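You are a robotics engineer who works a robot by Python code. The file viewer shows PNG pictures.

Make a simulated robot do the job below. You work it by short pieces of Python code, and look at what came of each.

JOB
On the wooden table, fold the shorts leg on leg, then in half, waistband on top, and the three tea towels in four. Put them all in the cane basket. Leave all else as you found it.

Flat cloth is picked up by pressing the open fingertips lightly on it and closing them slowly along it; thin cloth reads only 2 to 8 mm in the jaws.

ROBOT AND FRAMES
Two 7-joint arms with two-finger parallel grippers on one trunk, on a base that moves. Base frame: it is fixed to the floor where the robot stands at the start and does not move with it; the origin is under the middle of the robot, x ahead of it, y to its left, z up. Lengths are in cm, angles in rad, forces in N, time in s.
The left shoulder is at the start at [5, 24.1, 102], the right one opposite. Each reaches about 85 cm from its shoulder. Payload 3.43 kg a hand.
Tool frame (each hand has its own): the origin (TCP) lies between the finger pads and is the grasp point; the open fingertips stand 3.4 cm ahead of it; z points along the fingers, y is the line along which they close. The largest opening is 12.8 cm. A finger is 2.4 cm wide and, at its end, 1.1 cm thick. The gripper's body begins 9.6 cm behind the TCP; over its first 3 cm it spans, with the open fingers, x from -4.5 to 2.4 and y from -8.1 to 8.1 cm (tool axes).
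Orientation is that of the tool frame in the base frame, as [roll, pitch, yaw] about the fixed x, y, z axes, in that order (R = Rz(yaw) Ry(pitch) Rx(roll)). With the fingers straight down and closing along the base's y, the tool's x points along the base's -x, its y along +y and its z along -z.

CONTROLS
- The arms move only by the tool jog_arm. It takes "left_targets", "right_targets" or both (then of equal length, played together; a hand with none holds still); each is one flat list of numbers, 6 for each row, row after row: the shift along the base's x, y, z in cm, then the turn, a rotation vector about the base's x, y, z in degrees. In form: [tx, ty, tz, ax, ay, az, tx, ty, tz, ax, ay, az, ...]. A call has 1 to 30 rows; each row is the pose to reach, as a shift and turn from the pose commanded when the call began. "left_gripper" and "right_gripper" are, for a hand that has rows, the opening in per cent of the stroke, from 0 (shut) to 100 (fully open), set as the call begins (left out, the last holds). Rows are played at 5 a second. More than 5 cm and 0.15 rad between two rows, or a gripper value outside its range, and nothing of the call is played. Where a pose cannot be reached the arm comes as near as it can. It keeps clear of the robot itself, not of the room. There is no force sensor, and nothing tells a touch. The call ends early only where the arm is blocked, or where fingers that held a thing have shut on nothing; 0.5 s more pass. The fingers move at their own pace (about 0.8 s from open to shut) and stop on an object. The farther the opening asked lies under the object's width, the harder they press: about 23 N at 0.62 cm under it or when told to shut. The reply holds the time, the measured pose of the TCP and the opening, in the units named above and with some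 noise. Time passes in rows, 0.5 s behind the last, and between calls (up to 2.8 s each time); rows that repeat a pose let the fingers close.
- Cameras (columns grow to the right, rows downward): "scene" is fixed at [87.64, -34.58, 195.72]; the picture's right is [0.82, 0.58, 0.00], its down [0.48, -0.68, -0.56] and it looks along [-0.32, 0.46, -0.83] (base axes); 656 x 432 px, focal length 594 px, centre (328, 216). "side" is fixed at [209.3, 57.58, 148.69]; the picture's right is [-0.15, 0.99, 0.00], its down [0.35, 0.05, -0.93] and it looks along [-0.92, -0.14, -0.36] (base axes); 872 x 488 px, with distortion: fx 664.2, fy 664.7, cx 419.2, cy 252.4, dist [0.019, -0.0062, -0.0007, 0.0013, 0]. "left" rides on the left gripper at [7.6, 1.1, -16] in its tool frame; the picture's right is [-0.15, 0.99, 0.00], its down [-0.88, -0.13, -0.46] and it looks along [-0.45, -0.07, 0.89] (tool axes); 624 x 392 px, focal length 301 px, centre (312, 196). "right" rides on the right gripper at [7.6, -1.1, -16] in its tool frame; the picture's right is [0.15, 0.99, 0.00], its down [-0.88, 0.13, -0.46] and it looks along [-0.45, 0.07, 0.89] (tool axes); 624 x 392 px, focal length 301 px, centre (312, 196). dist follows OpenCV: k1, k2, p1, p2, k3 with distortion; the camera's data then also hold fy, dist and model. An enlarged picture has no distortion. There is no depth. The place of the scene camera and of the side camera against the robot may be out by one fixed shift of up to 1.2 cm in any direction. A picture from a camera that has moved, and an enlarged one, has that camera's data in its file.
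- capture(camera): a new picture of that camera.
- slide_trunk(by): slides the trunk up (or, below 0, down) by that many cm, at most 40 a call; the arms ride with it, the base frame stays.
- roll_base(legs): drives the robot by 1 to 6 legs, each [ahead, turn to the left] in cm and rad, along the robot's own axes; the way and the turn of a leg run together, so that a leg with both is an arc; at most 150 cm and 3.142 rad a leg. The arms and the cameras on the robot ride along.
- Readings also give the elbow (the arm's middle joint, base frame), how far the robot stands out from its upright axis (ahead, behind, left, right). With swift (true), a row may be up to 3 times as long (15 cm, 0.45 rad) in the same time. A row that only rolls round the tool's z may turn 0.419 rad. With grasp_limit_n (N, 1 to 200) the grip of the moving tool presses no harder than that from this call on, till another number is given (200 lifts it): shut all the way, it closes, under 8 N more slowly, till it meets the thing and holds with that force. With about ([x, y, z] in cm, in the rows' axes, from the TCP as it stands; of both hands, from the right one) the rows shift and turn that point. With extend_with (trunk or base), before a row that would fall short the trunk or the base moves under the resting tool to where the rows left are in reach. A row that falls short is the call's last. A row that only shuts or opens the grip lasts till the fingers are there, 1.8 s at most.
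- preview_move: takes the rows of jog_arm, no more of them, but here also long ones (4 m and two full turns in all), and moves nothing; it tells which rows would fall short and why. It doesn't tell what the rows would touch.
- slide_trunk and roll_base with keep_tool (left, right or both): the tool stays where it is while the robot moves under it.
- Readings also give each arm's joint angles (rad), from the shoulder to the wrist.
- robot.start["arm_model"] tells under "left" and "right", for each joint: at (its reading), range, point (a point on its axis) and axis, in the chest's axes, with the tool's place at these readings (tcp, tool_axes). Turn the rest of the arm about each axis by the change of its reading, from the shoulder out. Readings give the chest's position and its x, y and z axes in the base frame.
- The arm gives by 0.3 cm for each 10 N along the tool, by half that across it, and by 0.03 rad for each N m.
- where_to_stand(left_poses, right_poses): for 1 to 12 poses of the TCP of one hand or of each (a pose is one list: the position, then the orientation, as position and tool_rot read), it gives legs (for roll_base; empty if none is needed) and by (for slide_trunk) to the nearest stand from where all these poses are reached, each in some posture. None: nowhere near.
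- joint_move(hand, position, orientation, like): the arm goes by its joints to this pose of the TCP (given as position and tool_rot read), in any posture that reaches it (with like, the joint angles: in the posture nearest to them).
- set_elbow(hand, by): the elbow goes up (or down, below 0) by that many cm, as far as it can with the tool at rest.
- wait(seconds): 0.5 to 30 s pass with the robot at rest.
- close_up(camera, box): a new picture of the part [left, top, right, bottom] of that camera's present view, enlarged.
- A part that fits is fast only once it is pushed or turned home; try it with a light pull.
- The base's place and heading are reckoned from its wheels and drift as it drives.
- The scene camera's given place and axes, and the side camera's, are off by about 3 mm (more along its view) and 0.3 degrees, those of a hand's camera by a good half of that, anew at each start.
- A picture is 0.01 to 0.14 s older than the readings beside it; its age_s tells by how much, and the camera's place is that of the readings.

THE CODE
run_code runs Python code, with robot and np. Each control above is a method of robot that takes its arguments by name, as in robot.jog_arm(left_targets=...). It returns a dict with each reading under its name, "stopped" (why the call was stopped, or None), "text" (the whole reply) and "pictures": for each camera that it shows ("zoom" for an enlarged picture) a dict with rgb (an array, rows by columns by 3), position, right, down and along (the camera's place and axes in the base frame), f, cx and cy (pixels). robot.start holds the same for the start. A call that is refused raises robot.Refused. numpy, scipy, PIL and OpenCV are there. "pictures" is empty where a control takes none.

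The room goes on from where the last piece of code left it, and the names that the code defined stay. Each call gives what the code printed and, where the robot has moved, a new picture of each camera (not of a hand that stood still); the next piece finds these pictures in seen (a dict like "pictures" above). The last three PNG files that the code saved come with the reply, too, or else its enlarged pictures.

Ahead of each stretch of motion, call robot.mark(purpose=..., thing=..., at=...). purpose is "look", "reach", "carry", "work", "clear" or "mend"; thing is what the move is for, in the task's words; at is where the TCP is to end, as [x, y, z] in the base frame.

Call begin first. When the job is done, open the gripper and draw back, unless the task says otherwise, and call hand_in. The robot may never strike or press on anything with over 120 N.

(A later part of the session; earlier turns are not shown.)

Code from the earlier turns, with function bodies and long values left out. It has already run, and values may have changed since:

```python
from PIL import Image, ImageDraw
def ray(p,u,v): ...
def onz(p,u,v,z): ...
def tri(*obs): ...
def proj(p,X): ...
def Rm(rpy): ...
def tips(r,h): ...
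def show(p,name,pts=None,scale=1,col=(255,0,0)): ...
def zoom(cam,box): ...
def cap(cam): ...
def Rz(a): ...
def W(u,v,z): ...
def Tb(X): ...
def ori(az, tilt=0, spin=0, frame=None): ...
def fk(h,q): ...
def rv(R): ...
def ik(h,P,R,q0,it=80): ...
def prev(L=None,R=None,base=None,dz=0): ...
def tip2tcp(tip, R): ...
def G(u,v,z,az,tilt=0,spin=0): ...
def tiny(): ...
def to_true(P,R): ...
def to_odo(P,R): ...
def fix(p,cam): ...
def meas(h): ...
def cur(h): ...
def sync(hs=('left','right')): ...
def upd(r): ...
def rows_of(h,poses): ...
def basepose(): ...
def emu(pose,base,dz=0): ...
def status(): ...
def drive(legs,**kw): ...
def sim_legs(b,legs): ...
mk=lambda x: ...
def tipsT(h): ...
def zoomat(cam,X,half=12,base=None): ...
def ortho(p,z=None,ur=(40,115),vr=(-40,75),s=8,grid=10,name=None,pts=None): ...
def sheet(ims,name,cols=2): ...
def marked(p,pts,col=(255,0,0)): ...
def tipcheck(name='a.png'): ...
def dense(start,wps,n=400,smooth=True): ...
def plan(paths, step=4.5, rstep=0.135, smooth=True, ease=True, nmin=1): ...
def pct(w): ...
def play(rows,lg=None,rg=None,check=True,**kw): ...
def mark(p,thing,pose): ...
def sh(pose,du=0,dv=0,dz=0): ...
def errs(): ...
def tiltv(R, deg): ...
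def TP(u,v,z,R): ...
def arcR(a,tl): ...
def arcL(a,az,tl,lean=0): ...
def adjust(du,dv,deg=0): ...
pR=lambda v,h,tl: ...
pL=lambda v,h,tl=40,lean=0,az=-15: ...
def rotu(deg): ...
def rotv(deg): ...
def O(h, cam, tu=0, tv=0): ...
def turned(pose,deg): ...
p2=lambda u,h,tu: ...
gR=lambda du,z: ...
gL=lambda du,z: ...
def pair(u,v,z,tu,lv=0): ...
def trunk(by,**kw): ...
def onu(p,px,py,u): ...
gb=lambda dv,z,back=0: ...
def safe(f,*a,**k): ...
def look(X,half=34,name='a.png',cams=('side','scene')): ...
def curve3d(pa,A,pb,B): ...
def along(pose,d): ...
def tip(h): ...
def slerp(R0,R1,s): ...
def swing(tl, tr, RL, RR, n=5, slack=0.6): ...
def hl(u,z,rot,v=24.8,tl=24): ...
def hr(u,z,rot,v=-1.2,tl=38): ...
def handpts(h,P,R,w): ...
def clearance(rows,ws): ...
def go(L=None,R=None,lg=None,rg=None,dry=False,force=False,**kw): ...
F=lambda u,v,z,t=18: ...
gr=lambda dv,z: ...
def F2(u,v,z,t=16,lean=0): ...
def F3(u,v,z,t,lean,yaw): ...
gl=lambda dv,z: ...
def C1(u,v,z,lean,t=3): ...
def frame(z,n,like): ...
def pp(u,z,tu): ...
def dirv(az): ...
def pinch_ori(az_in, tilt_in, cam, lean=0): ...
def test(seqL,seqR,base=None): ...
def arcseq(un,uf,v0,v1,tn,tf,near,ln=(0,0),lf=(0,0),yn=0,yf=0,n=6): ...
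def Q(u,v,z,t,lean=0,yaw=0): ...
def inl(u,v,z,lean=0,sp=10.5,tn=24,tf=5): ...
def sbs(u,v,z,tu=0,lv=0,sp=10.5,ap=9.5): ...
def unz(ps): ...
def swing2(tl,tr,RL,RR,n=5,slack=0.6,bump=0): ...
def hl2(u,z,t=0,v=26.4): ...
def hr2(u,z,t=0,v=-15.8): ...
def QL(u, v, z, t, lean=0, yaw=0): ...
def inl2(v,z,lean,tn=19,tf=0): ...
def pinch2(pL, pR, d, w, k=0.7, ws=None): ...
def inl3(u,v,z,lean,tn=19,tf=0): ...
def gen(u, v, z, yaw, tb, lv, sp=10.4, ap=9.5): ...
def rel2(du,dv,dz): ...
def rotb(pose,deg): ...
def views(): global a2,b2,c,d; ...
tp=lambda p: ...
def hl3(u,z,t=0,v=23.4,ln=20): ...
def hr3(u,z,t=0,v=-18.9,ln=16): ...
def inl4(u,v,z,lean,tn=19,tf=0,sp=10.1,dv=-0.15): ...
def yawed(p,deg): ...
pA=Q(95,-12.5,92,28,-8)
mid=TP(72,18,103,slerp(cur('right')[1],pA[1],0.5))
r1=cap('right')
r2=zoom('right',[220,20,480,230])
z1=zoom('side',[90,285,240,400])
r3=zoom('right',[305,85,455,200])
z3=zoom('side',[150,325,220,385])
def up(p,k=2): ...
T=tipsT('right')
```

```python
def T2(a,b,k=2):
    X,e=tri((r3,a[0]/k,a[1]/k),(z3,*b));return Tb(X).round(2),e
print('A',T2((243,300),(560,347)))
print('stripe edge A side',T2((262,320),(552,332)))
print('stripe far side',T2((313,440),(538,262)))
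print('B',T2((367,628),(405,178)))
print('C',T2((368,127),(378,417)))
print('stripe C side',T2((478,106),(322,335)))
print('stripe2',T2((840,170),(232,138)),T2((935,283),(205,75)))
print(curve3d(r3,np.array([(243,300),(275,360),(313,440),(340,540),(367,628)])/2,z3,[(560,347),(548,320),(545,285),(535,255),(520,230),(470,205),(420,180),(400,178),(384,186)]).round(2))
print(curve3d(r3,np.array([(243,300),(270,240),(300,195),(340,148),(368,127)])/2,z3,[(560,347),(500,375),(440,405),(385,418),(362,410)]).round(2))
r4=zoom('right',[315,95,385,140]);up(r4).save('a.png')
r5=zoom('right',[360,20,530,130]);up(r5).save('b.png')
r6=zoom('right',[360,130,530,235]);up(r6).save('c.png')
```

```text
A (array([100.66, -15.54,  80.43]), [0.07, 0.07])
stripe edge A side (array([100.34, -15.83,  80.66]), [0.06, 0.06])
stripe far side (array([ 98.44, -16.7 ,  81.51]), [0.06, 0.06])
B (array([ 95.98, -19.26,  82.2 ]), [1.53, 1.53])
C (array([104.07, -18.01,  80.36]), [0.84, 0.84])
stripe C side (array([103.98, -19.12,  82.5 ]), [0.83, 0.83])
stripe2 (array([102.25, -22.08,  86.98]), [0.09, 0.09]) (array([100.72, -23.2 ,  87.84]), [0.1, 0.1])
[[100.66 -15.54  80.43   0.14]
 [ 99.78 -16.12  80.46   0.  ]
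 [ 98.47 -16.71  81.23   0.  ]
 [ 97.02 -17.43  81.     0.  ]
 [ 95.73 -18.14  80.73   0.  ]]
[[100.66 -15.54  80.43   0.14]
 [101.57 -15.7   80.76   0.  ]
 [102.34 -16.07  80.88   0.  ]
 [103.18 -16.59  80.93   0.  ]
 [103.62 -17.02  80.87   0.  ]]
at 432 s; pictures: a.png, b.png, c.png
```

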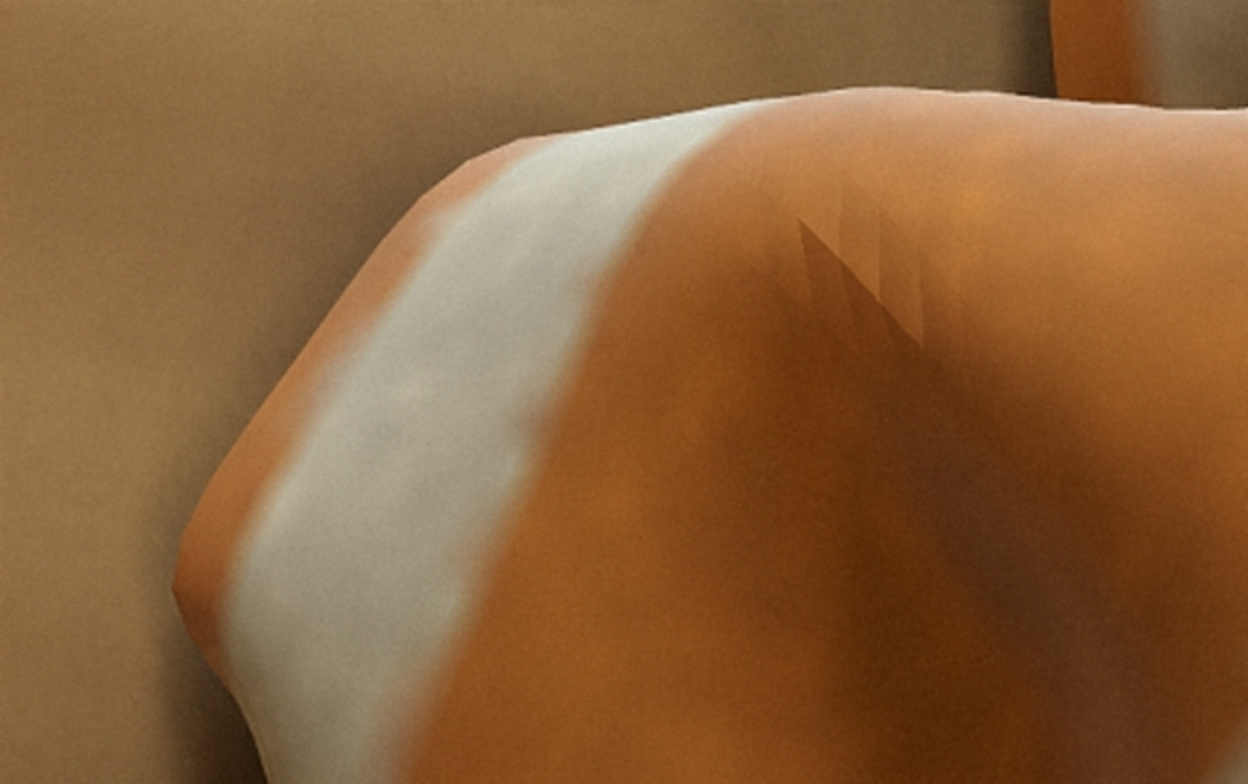

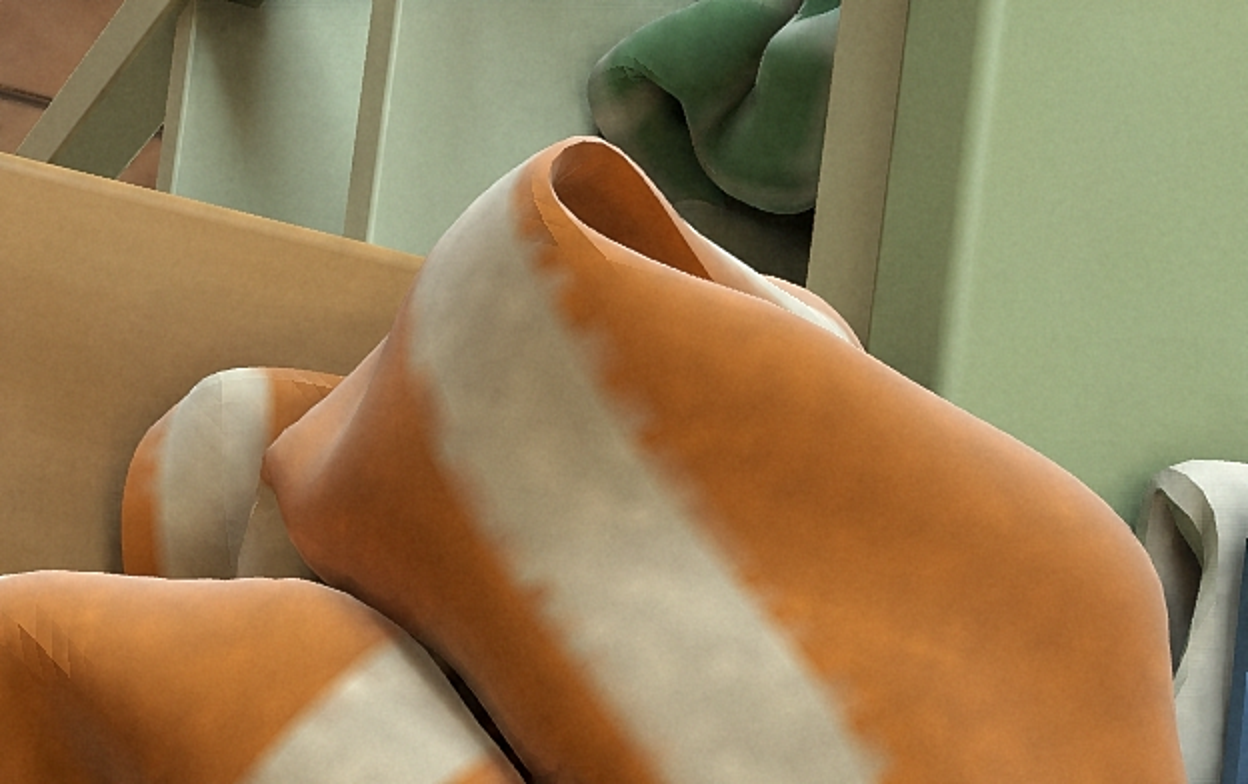

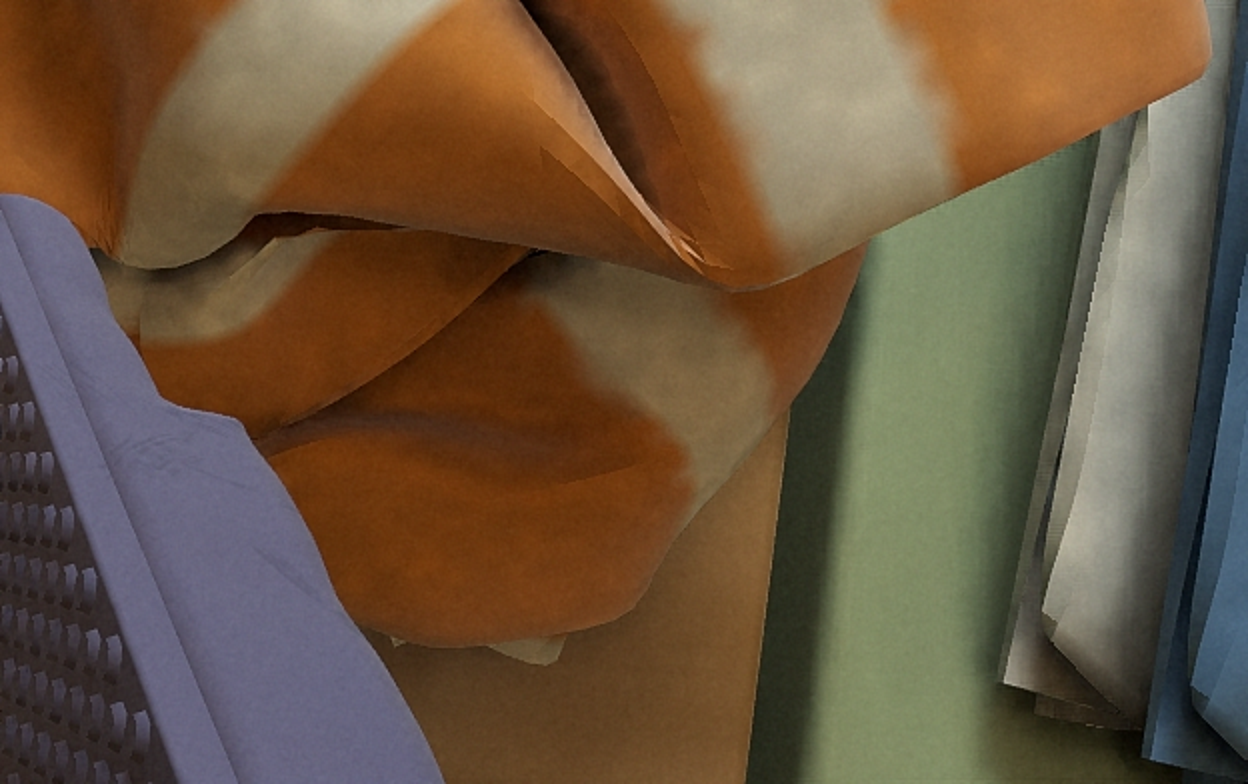

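```python
Rg=pinch_ori(-104,3,-14,26)
dd=np.array([-0.242,-0.970]);Hh=np.array([102.8,-16.35]);cc=Hh+0.7*dd
pG=TP(cc[0],cc[1],79.93+1.2*abs(Rg[2,0]),Rg)
pH=sh(pG,-1.6,0.9,5.2)
print(prev(None,[pH,pG]))
mark('reach','orange tea towel',pG)
safe(go,None,[pH],rg=4.6)
print(errs())
r3=zoom('right',[250,70,430,200]);z3=zoom('side',[150,315,230,385])
def tipsat(pose,w):
    P,R=pose;return np.array([P+R@np.array([x,s*(w/2+y),3.4]) for s in(1,-1) for x in(-1.2,1.2) for y in(0,1.1)])
marked(r3,tipsat(pG,4.6),(0,255,0)).resize((1248,784),Image.BICUBIC).save('a.png');marked(z3,tipsat(pG,4.6),(0,255,0)).save('b.png')
```

```text
every row is in reach
{'left': (array([-0.01, -0.  ,  0.  ]), 0.006, 2.63), 'right': (array([-0.03, -0.04, -0.02]), 0.002, 4.62)}
at 433 s; pictures: scene, right, side, a.png, b.png
```

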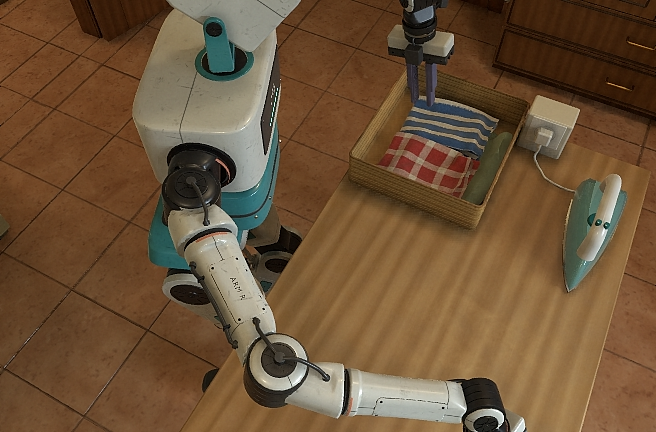

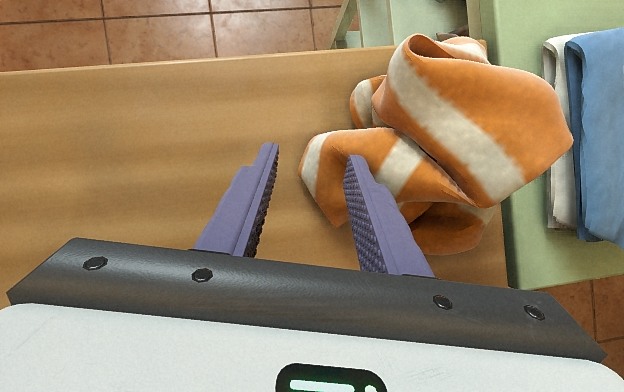

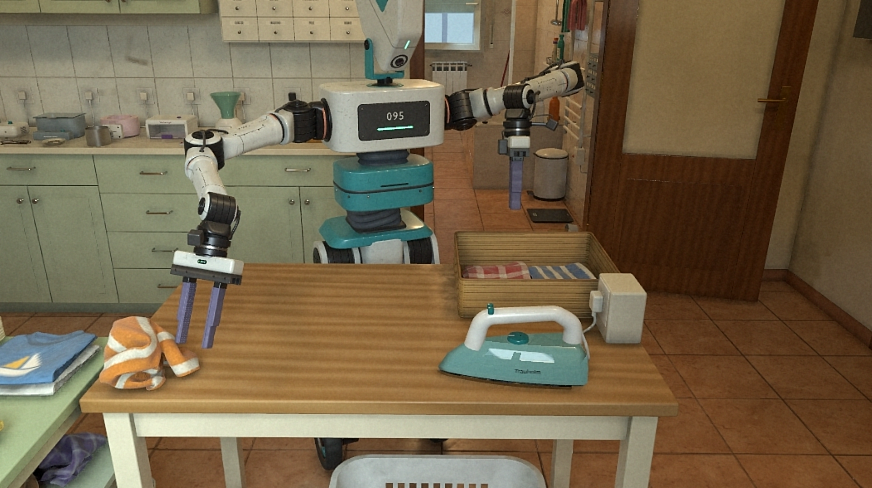

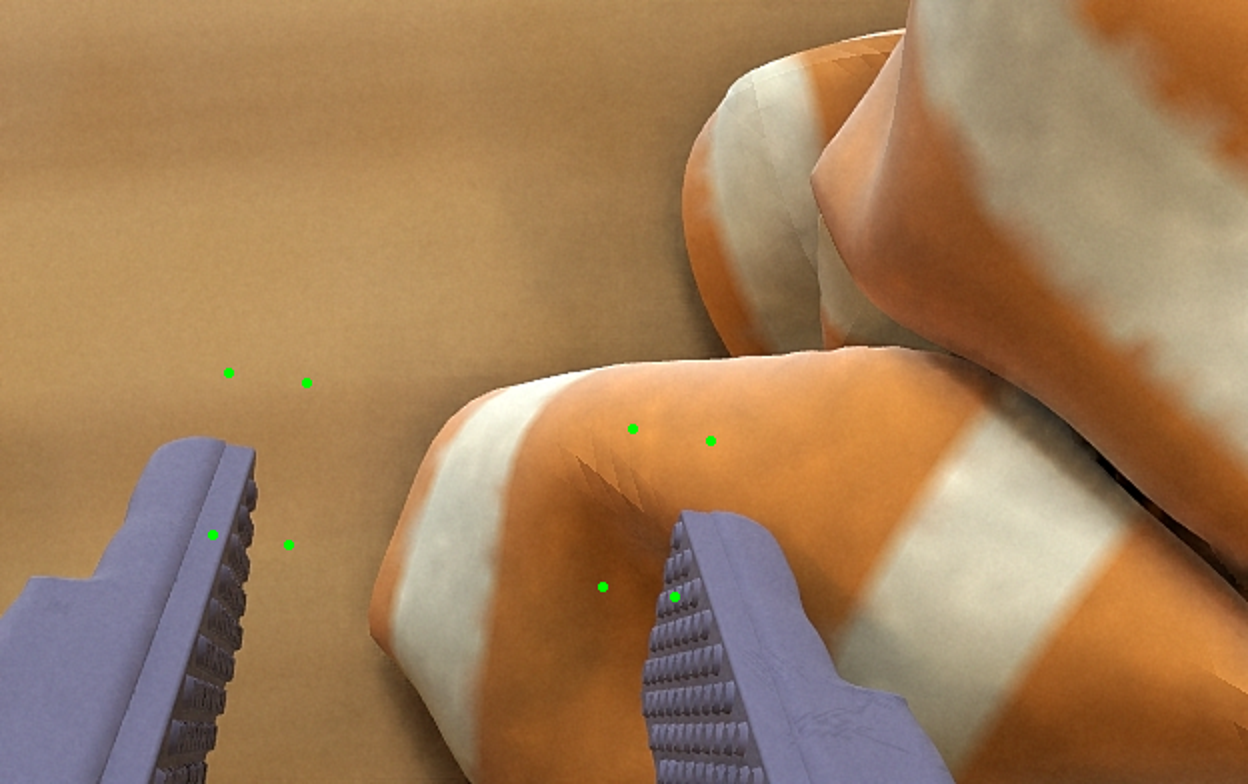

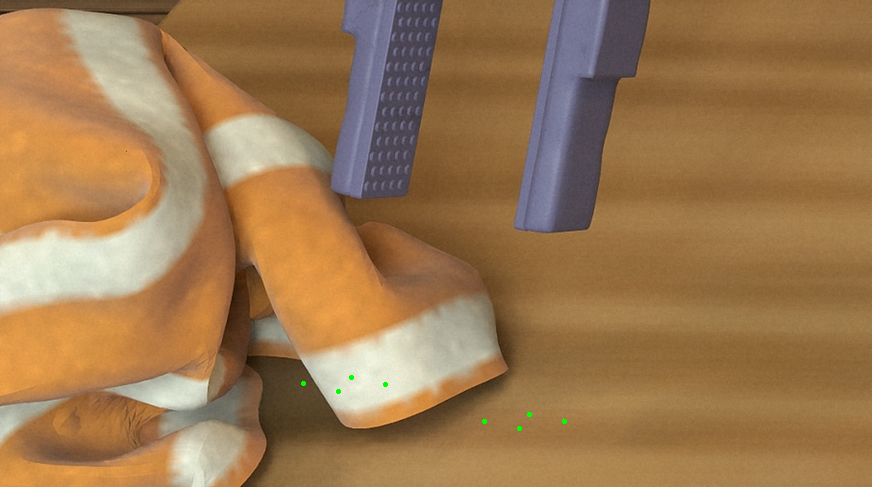

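```python
safe(go,None,[sh(pG,-0.3,0.3,2.0),pG],step=2.5)
print(errs())
r3=zoom('right',[230,70,430,210]);z3=zoom('side',[150,315,230,385])
up(r3).save('a.png');Image.fromarray(z3['rgb']).save('b.png')
```

```text
{'left': (array([-0.05,  0.01,  0.02]), 0.006, 2.63), 'right': (array([-0.  ,  0.09,  0.18]), 0.002, 4.62)}
at 434 s; pictures: scene, right, side, a.png, b.png
```

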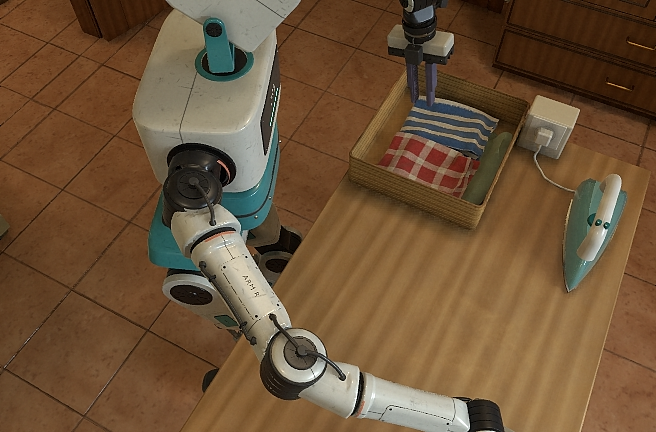

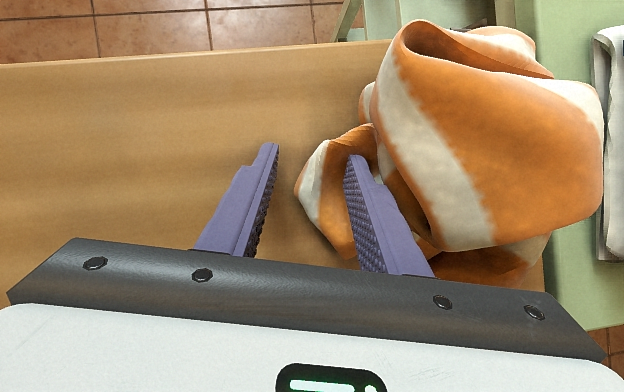

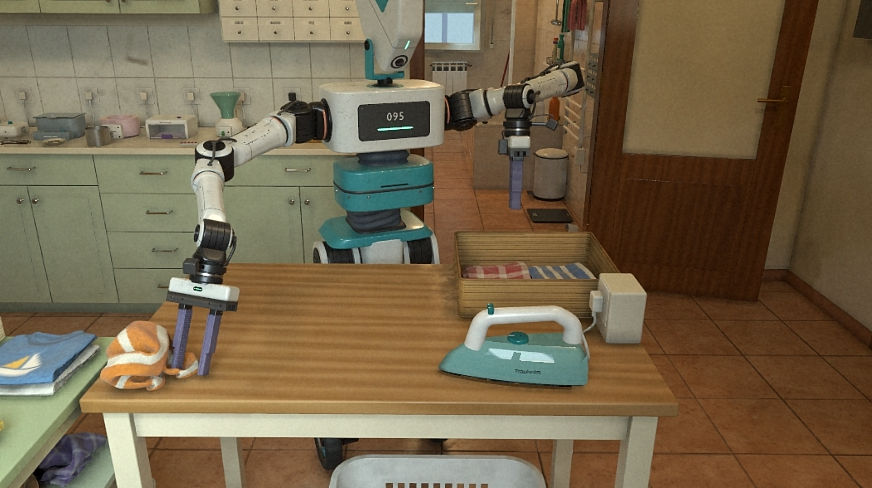

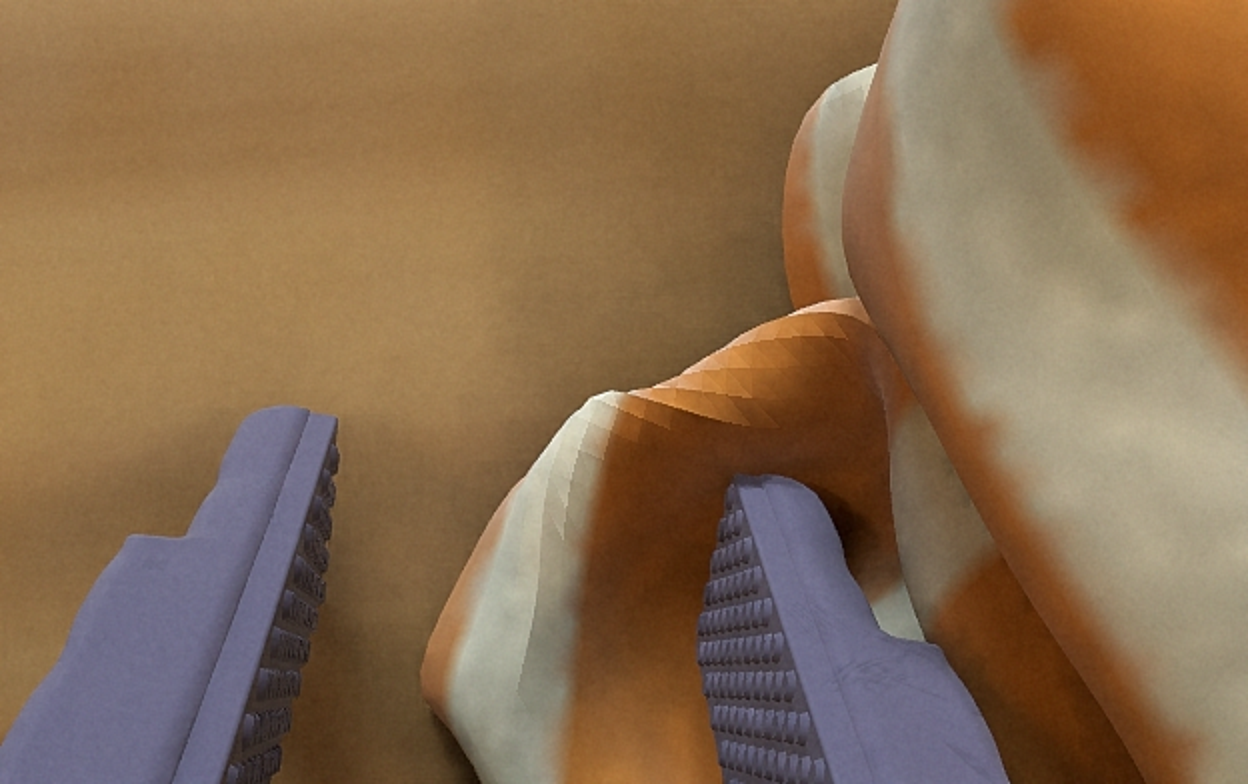

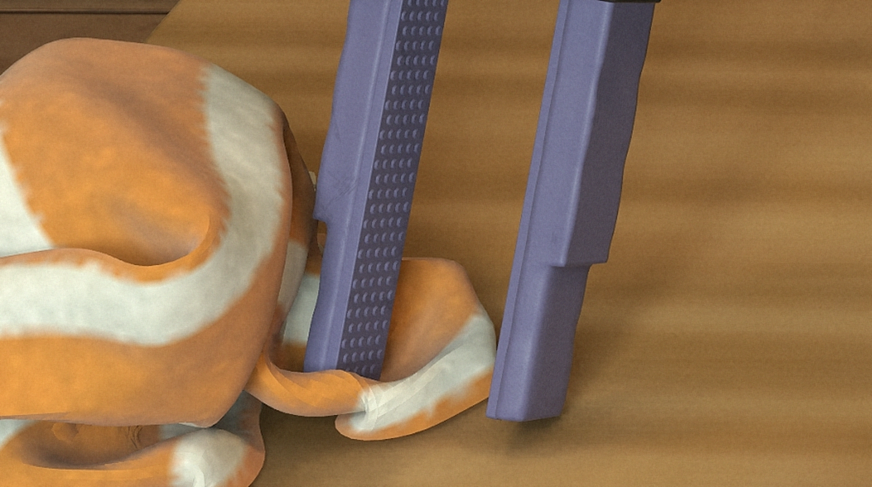

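```python
print(pinch2(None,pG,dd,4.6,0.5))
print(errs())
r3=zoom('right',[230,70,430,210]);z3=zoom('side',[150,315,230,385])
up(r3).save('a.png');Image.fromarray(z3['rgb']).save('b.png')
```

```text
[(2.63, 2.81), (2.63, 1.27), (2.63, 0.52)]
{'left': (array([-0.05,  0.02,  0.01]), 0.006, 2.63), 'right': (array([0.07, 0.12, 0.16]), 0.003, 0.52)}
at 437 s; pictures: scene, right, side, a.png, b.png
```

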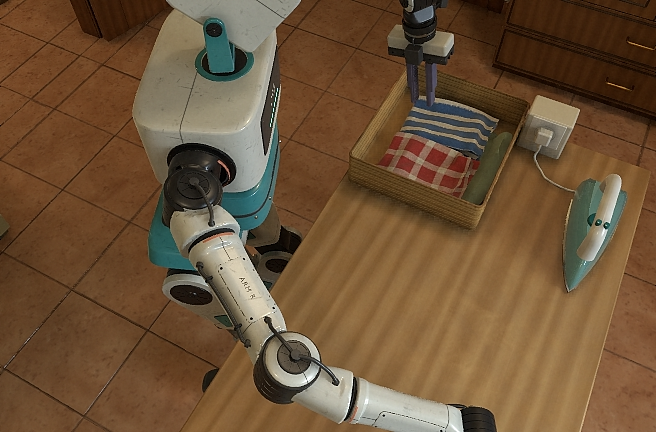

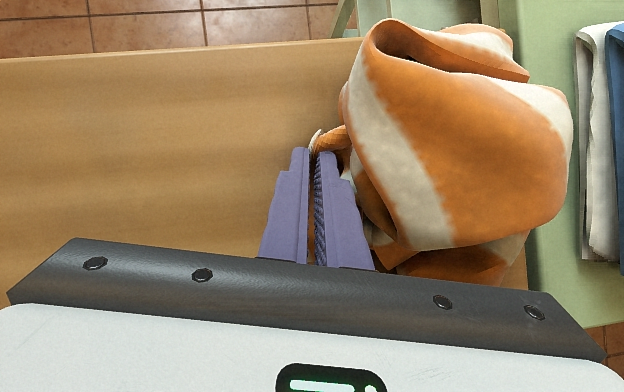

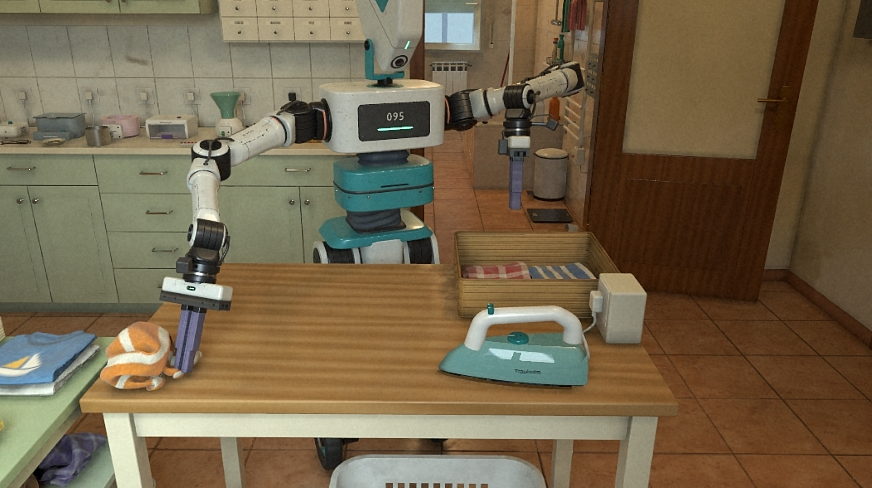

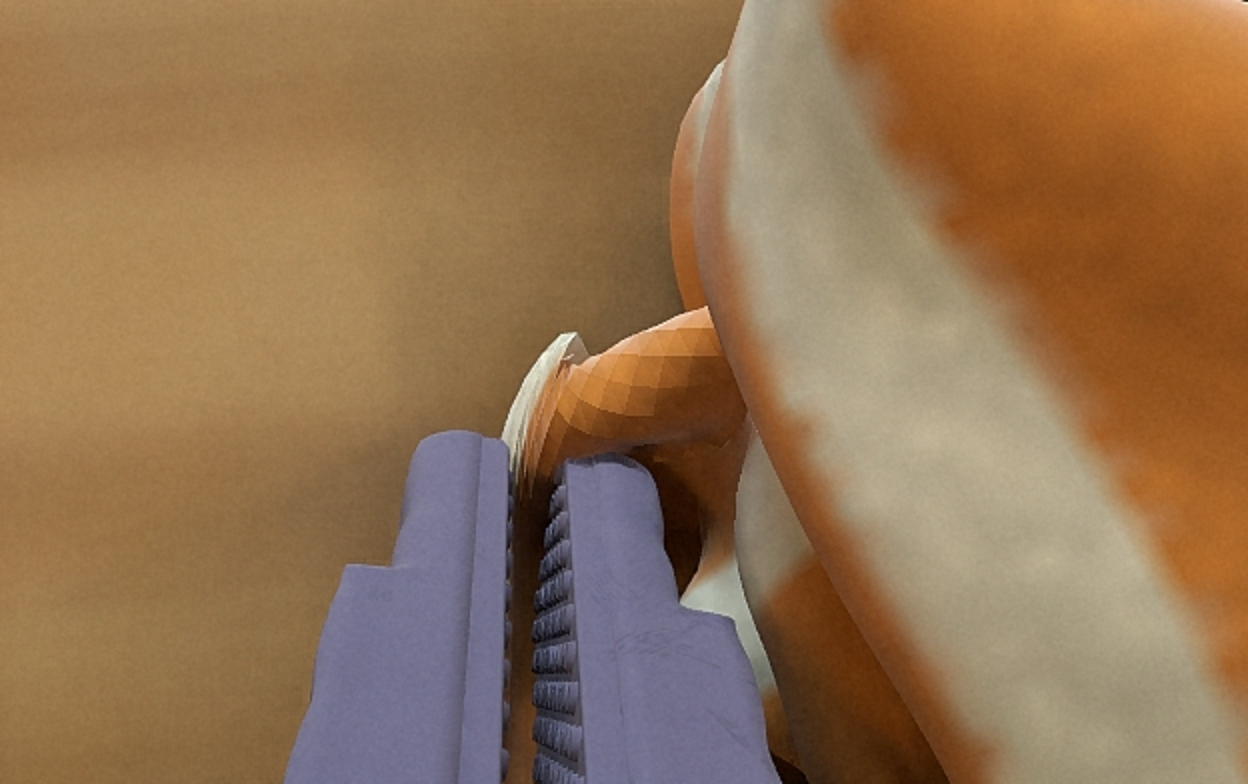

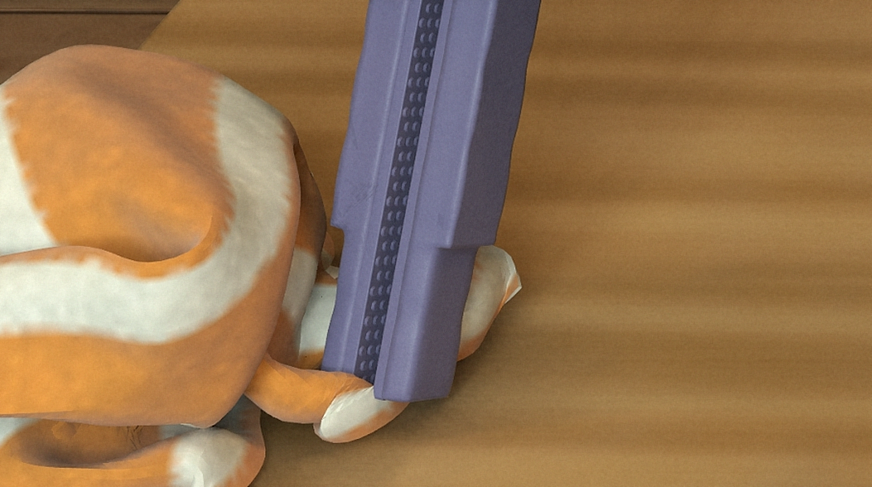

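```python
p1=TP(99.5,-16,88,Rg);p2=TP(90,-7,104,ori(10,30,0));p3=TP(77,6,126,ori(60,36,0))
B2=(22.5,14.6,2.0)
p4=emu(TP(64,4,141,ori(85,46,0)),B2)
print(Tb(p4[0]),prev(None,[p1,p2,p3,p4]))
mark('work','orange tea towel',p4)
safe(go,None,[p1,p2],step=4.0)
print(errs())
r3=zoom('right',[190,30,450,260]);z3=zoomat('side',W(92,-12,94),24);s3=cap('scene')
sheet([z3,r3],'now.png',2)
```

```text
[ 65.72  17.07 143.36] every row is in reach
{'left': (array([-0.01,  0.01, -0.02]), 0.006, 2.63), 'right': (array([-0.02,  0.01,  0.06]), 0.002, 0.27)}
at 440 s; pictures: scene, right, side, now.png
```

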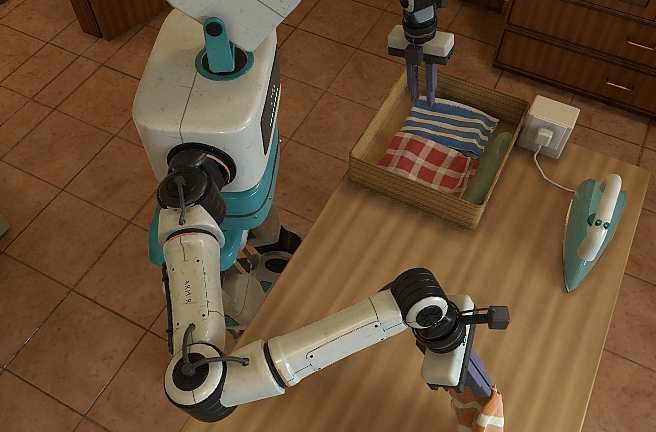

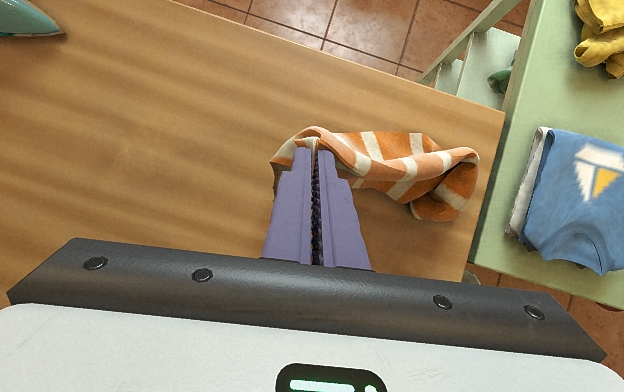

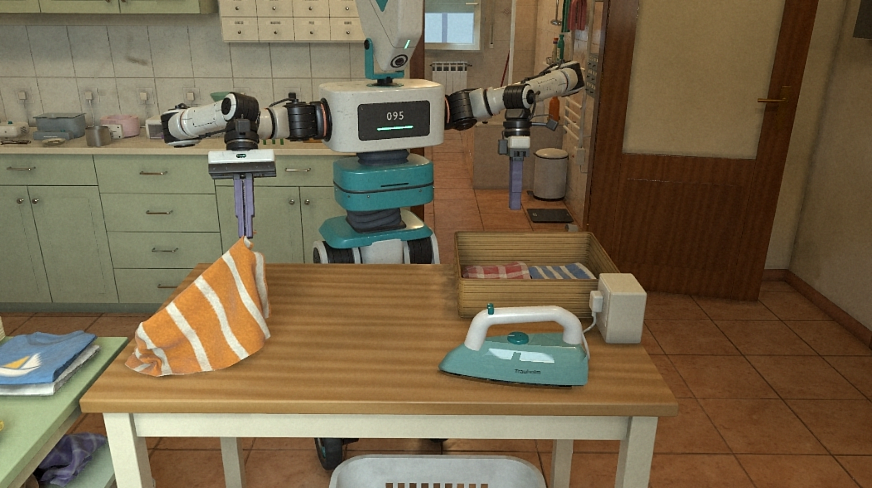

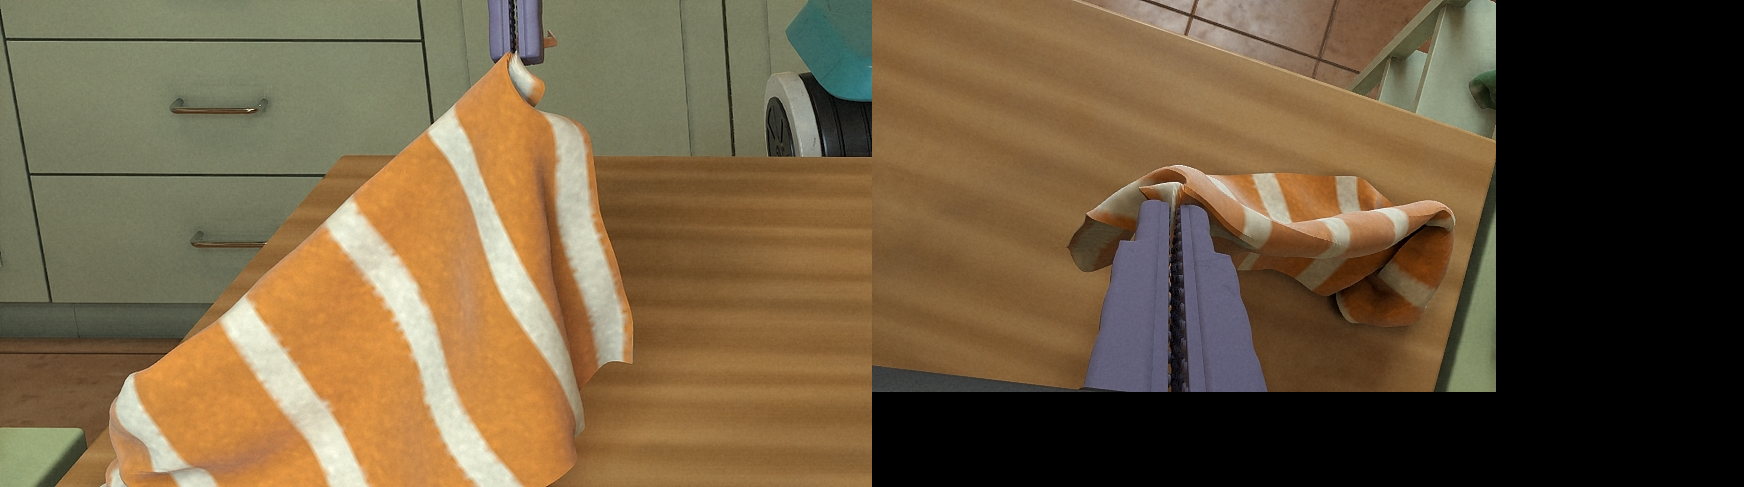

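```python
safe(go,None,[p3,p4],step=4.0)
status()
z3=zoomat('side',W(66,19,114),56);z4=zoomat('side',W(66,19,138),13);s4=zoomat('scene',W(66,19,138),13);r3=zoom('right',[190,30,450,260])
sheet([z3,z4,s4,r3],'now.png',2)
```

```text
left tcp(uvz) [ 55.39  50.74 103.36] err [-0.02 -0.01  0.01] rot err 0.006 w 2.63 q [ 2.1   0.89 -1.93  1.99  1.79 -1.36 -0.93] elbow [ 25.95  66.98 128.  ]
right tcp(uvz) [ 65.66  17.06 143.38] err [-0.06 -0.01  0.02] rot err 0.001 w 0.26 q [ 2.19  0.61 -1.01  1.1  -0.88  1.87 -0.36] elbow [ 62.25 -12.64 134.1 ]
base [22.5  14.6  22.68] chest z 117.96 t 446.0 stopped None
at 446 s; pictures: scene, right, side, now.png
```

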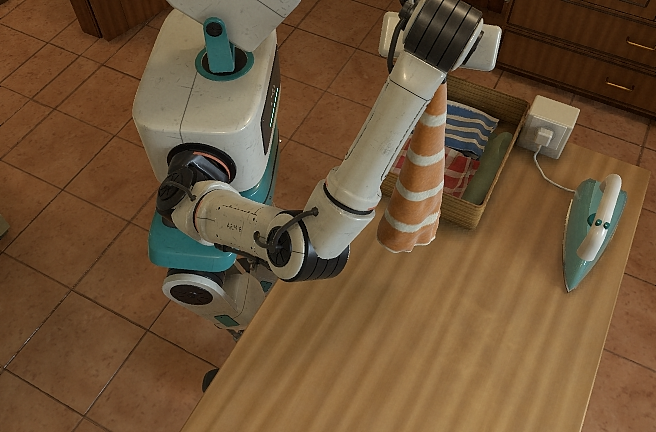

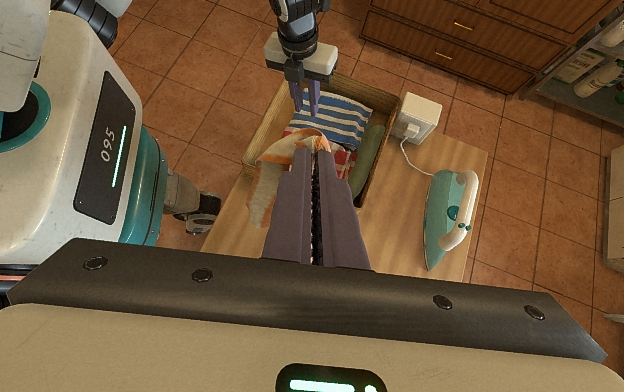

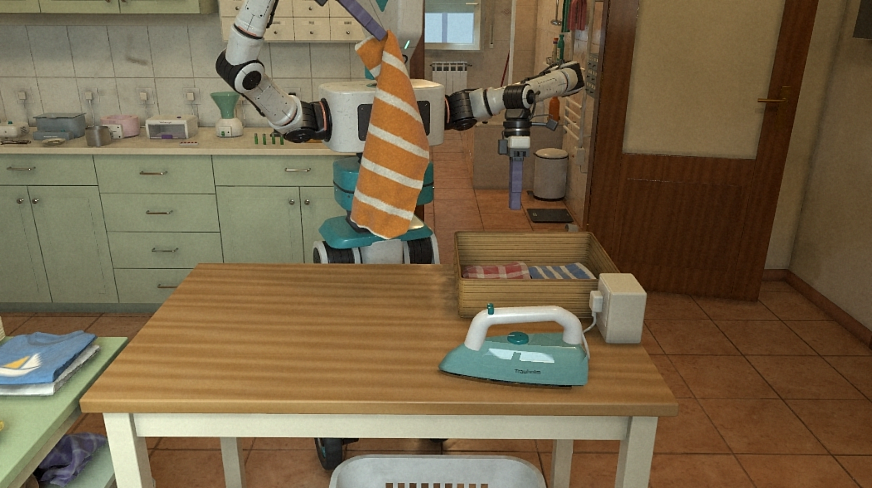

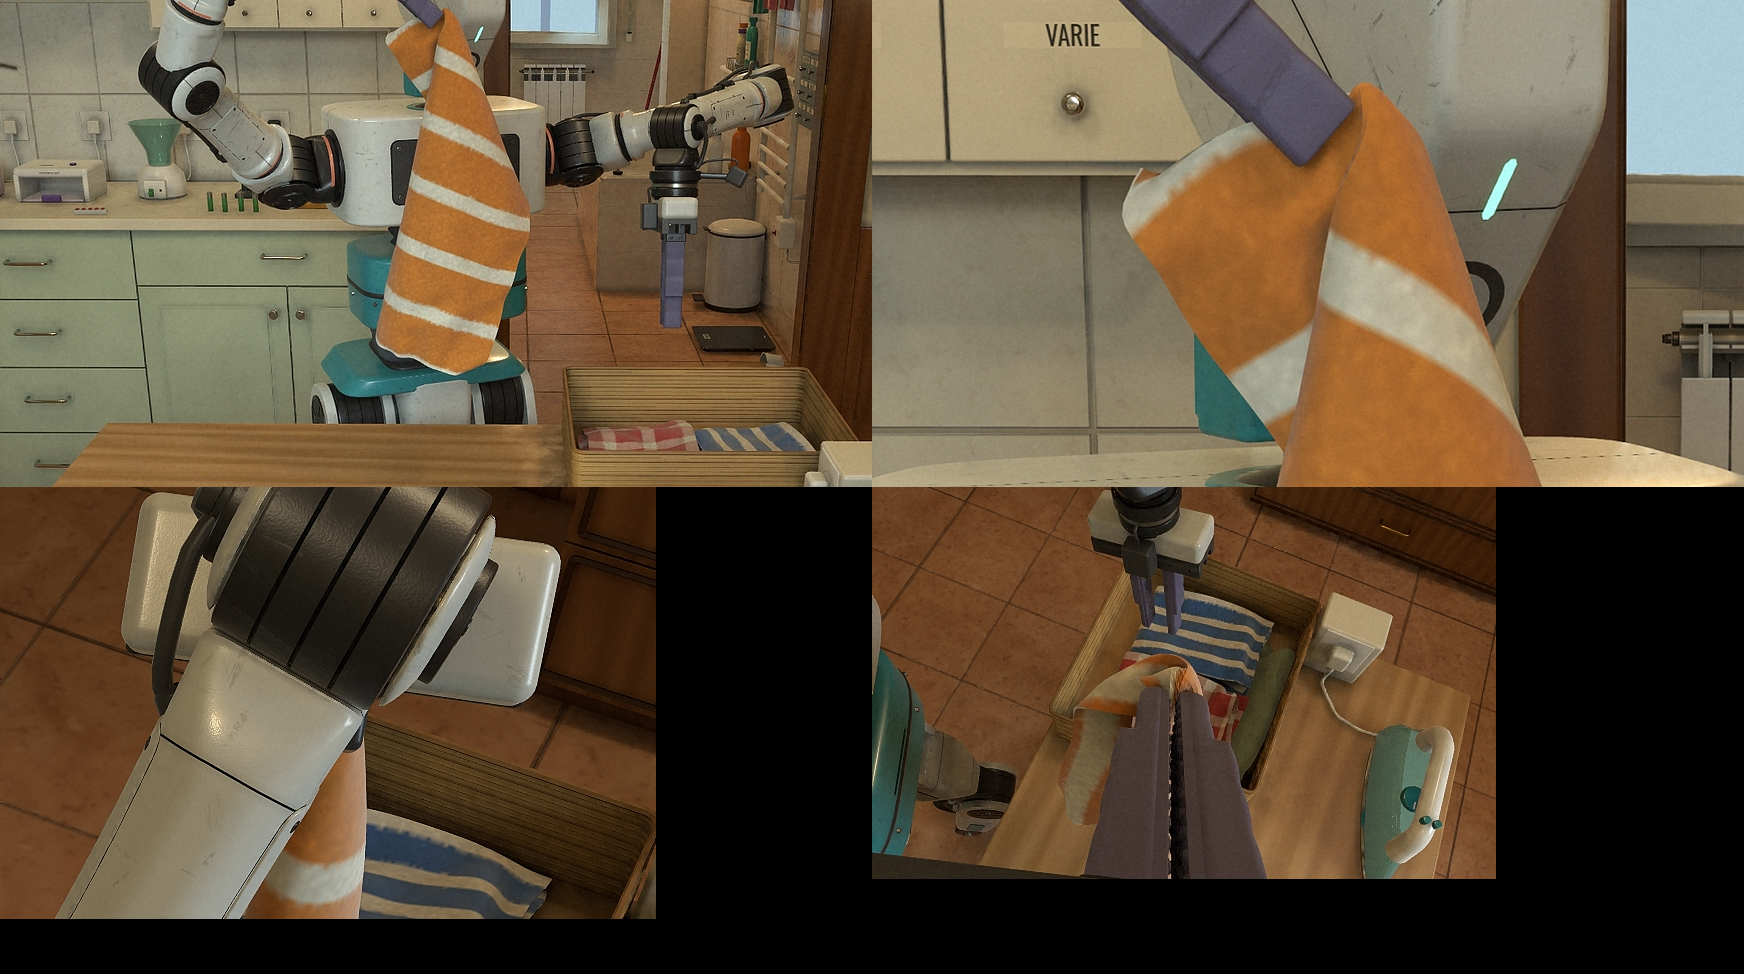

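```python
r3=zoom('right',[230,115,370,235]);up(r3).save('a.png')
z4=zoomat('side',W(66,17,138),9);z5=zoomat('side',W(66,19,100),20);s5=zoomat('scene',W(66,19,100),18);z6=zoomat('side',W(66,19,122),22)
sheet([z4,z6,z5,s5],'b.png',2)
```

```text
at 451 s; pictures: a.png, b.png
```

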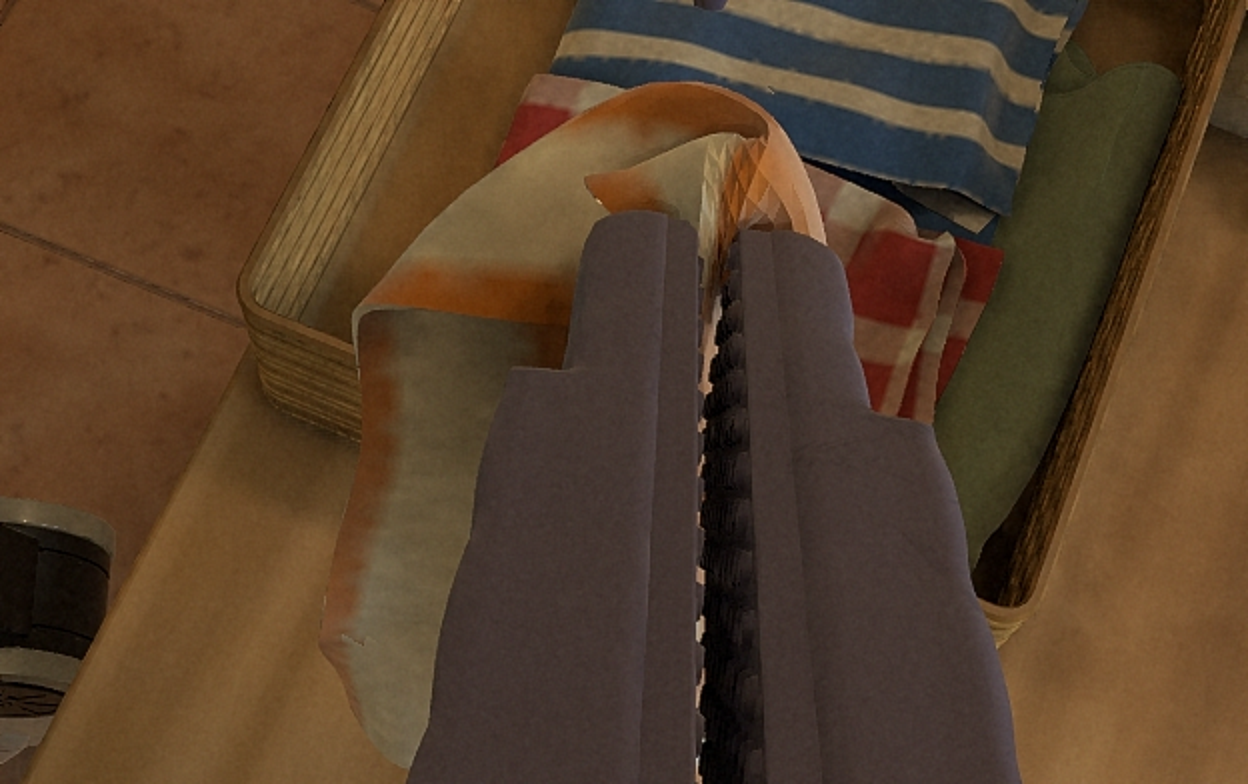

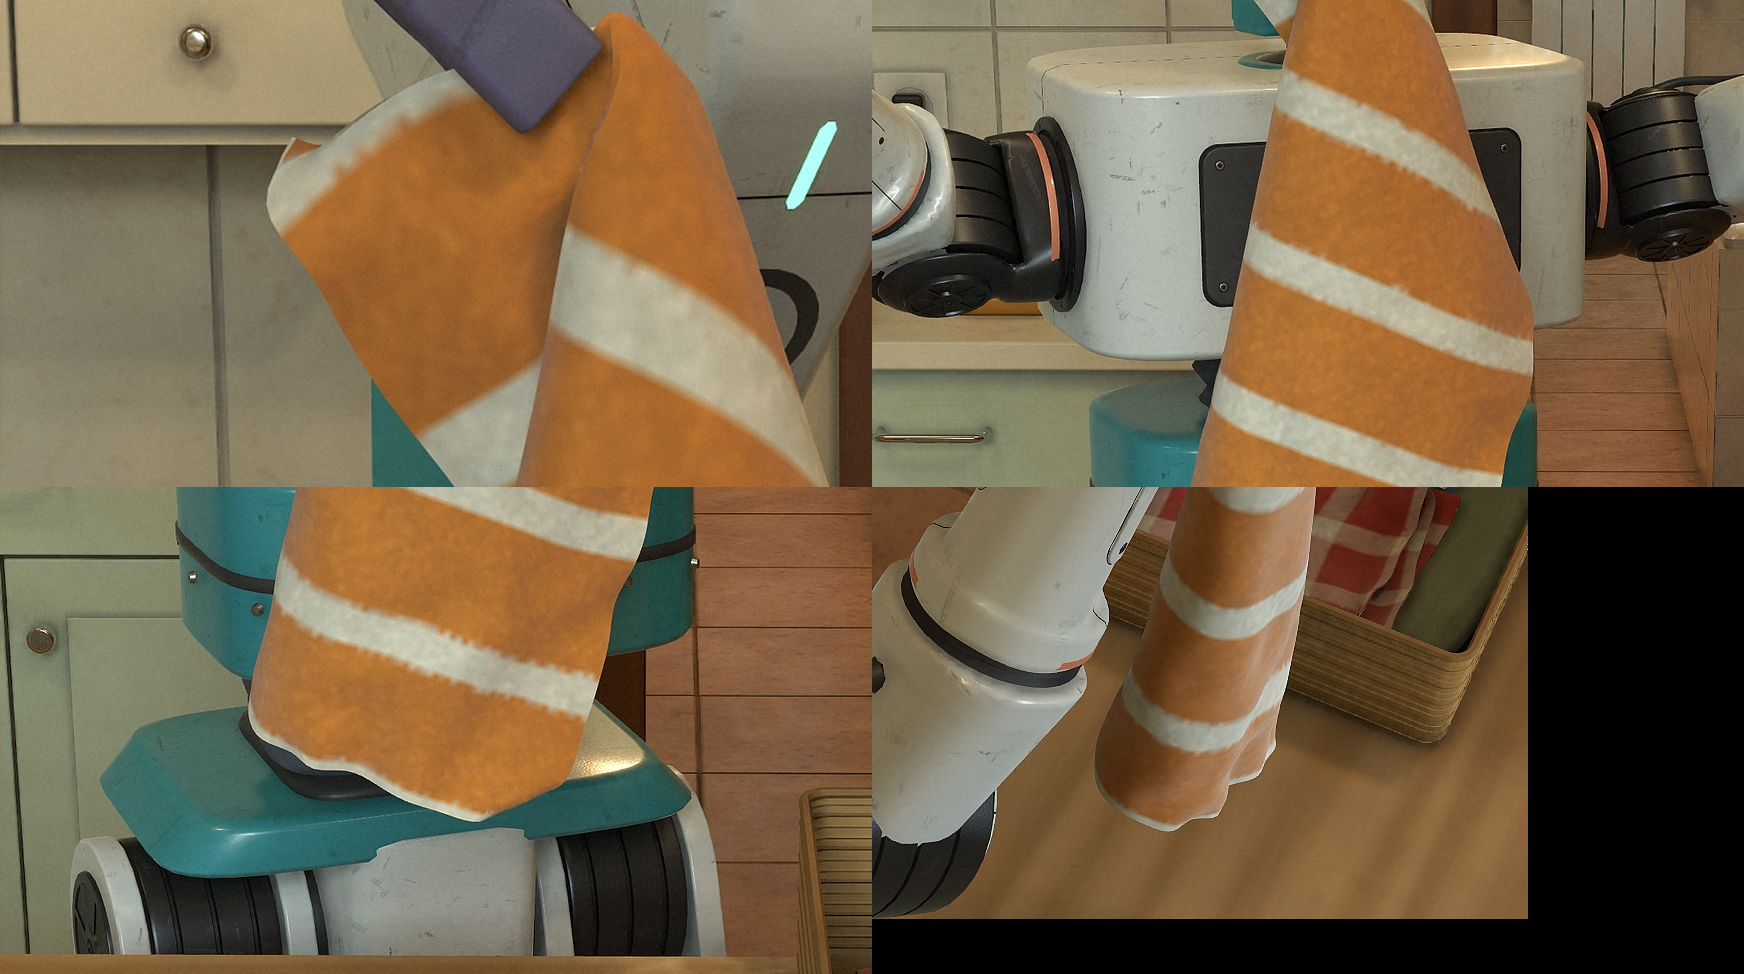

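```python
mark('work','orange tea towel',TP(64,4,141,ori(85,46,0)))
drive([[0,np.radians(2.0-basepose()[2])]])
status()
sc=cap('scene');sd=cap('side')
tipcheck('a.png')
z3=zoomat('side',W(64,4,117),50);s3=zoomat('scene',W(64,4,112),26)
sheet([z3,s3,cap('left'),cap('right')],'now.png',2)
```

```text
left tcp(uvz) [ 66.02  36.89 103.32] err [0. 0. 0.] rot err 0.000 w 2.63 q [ 2.1   0.89 -1.93  2.    1.79 -1.36 -0.93] elbow [ 44.17  62.41 128.  ]
right tcp(uvz) [ 63.8    1.76 143.3 ] err [0. 0. 0.] rot err 0.000 w 0.26 q [ 2.18  0.61 -1.01  1.1  -0.88  1.87 -0.36] elbow [ 50.18 -24.88 134.  ]
base [22.4  14.48  2.11] chest z 117.96 t 452.4 stopped None
at 454 s; pictures: scene, right, left, side, a.png, now.png
```

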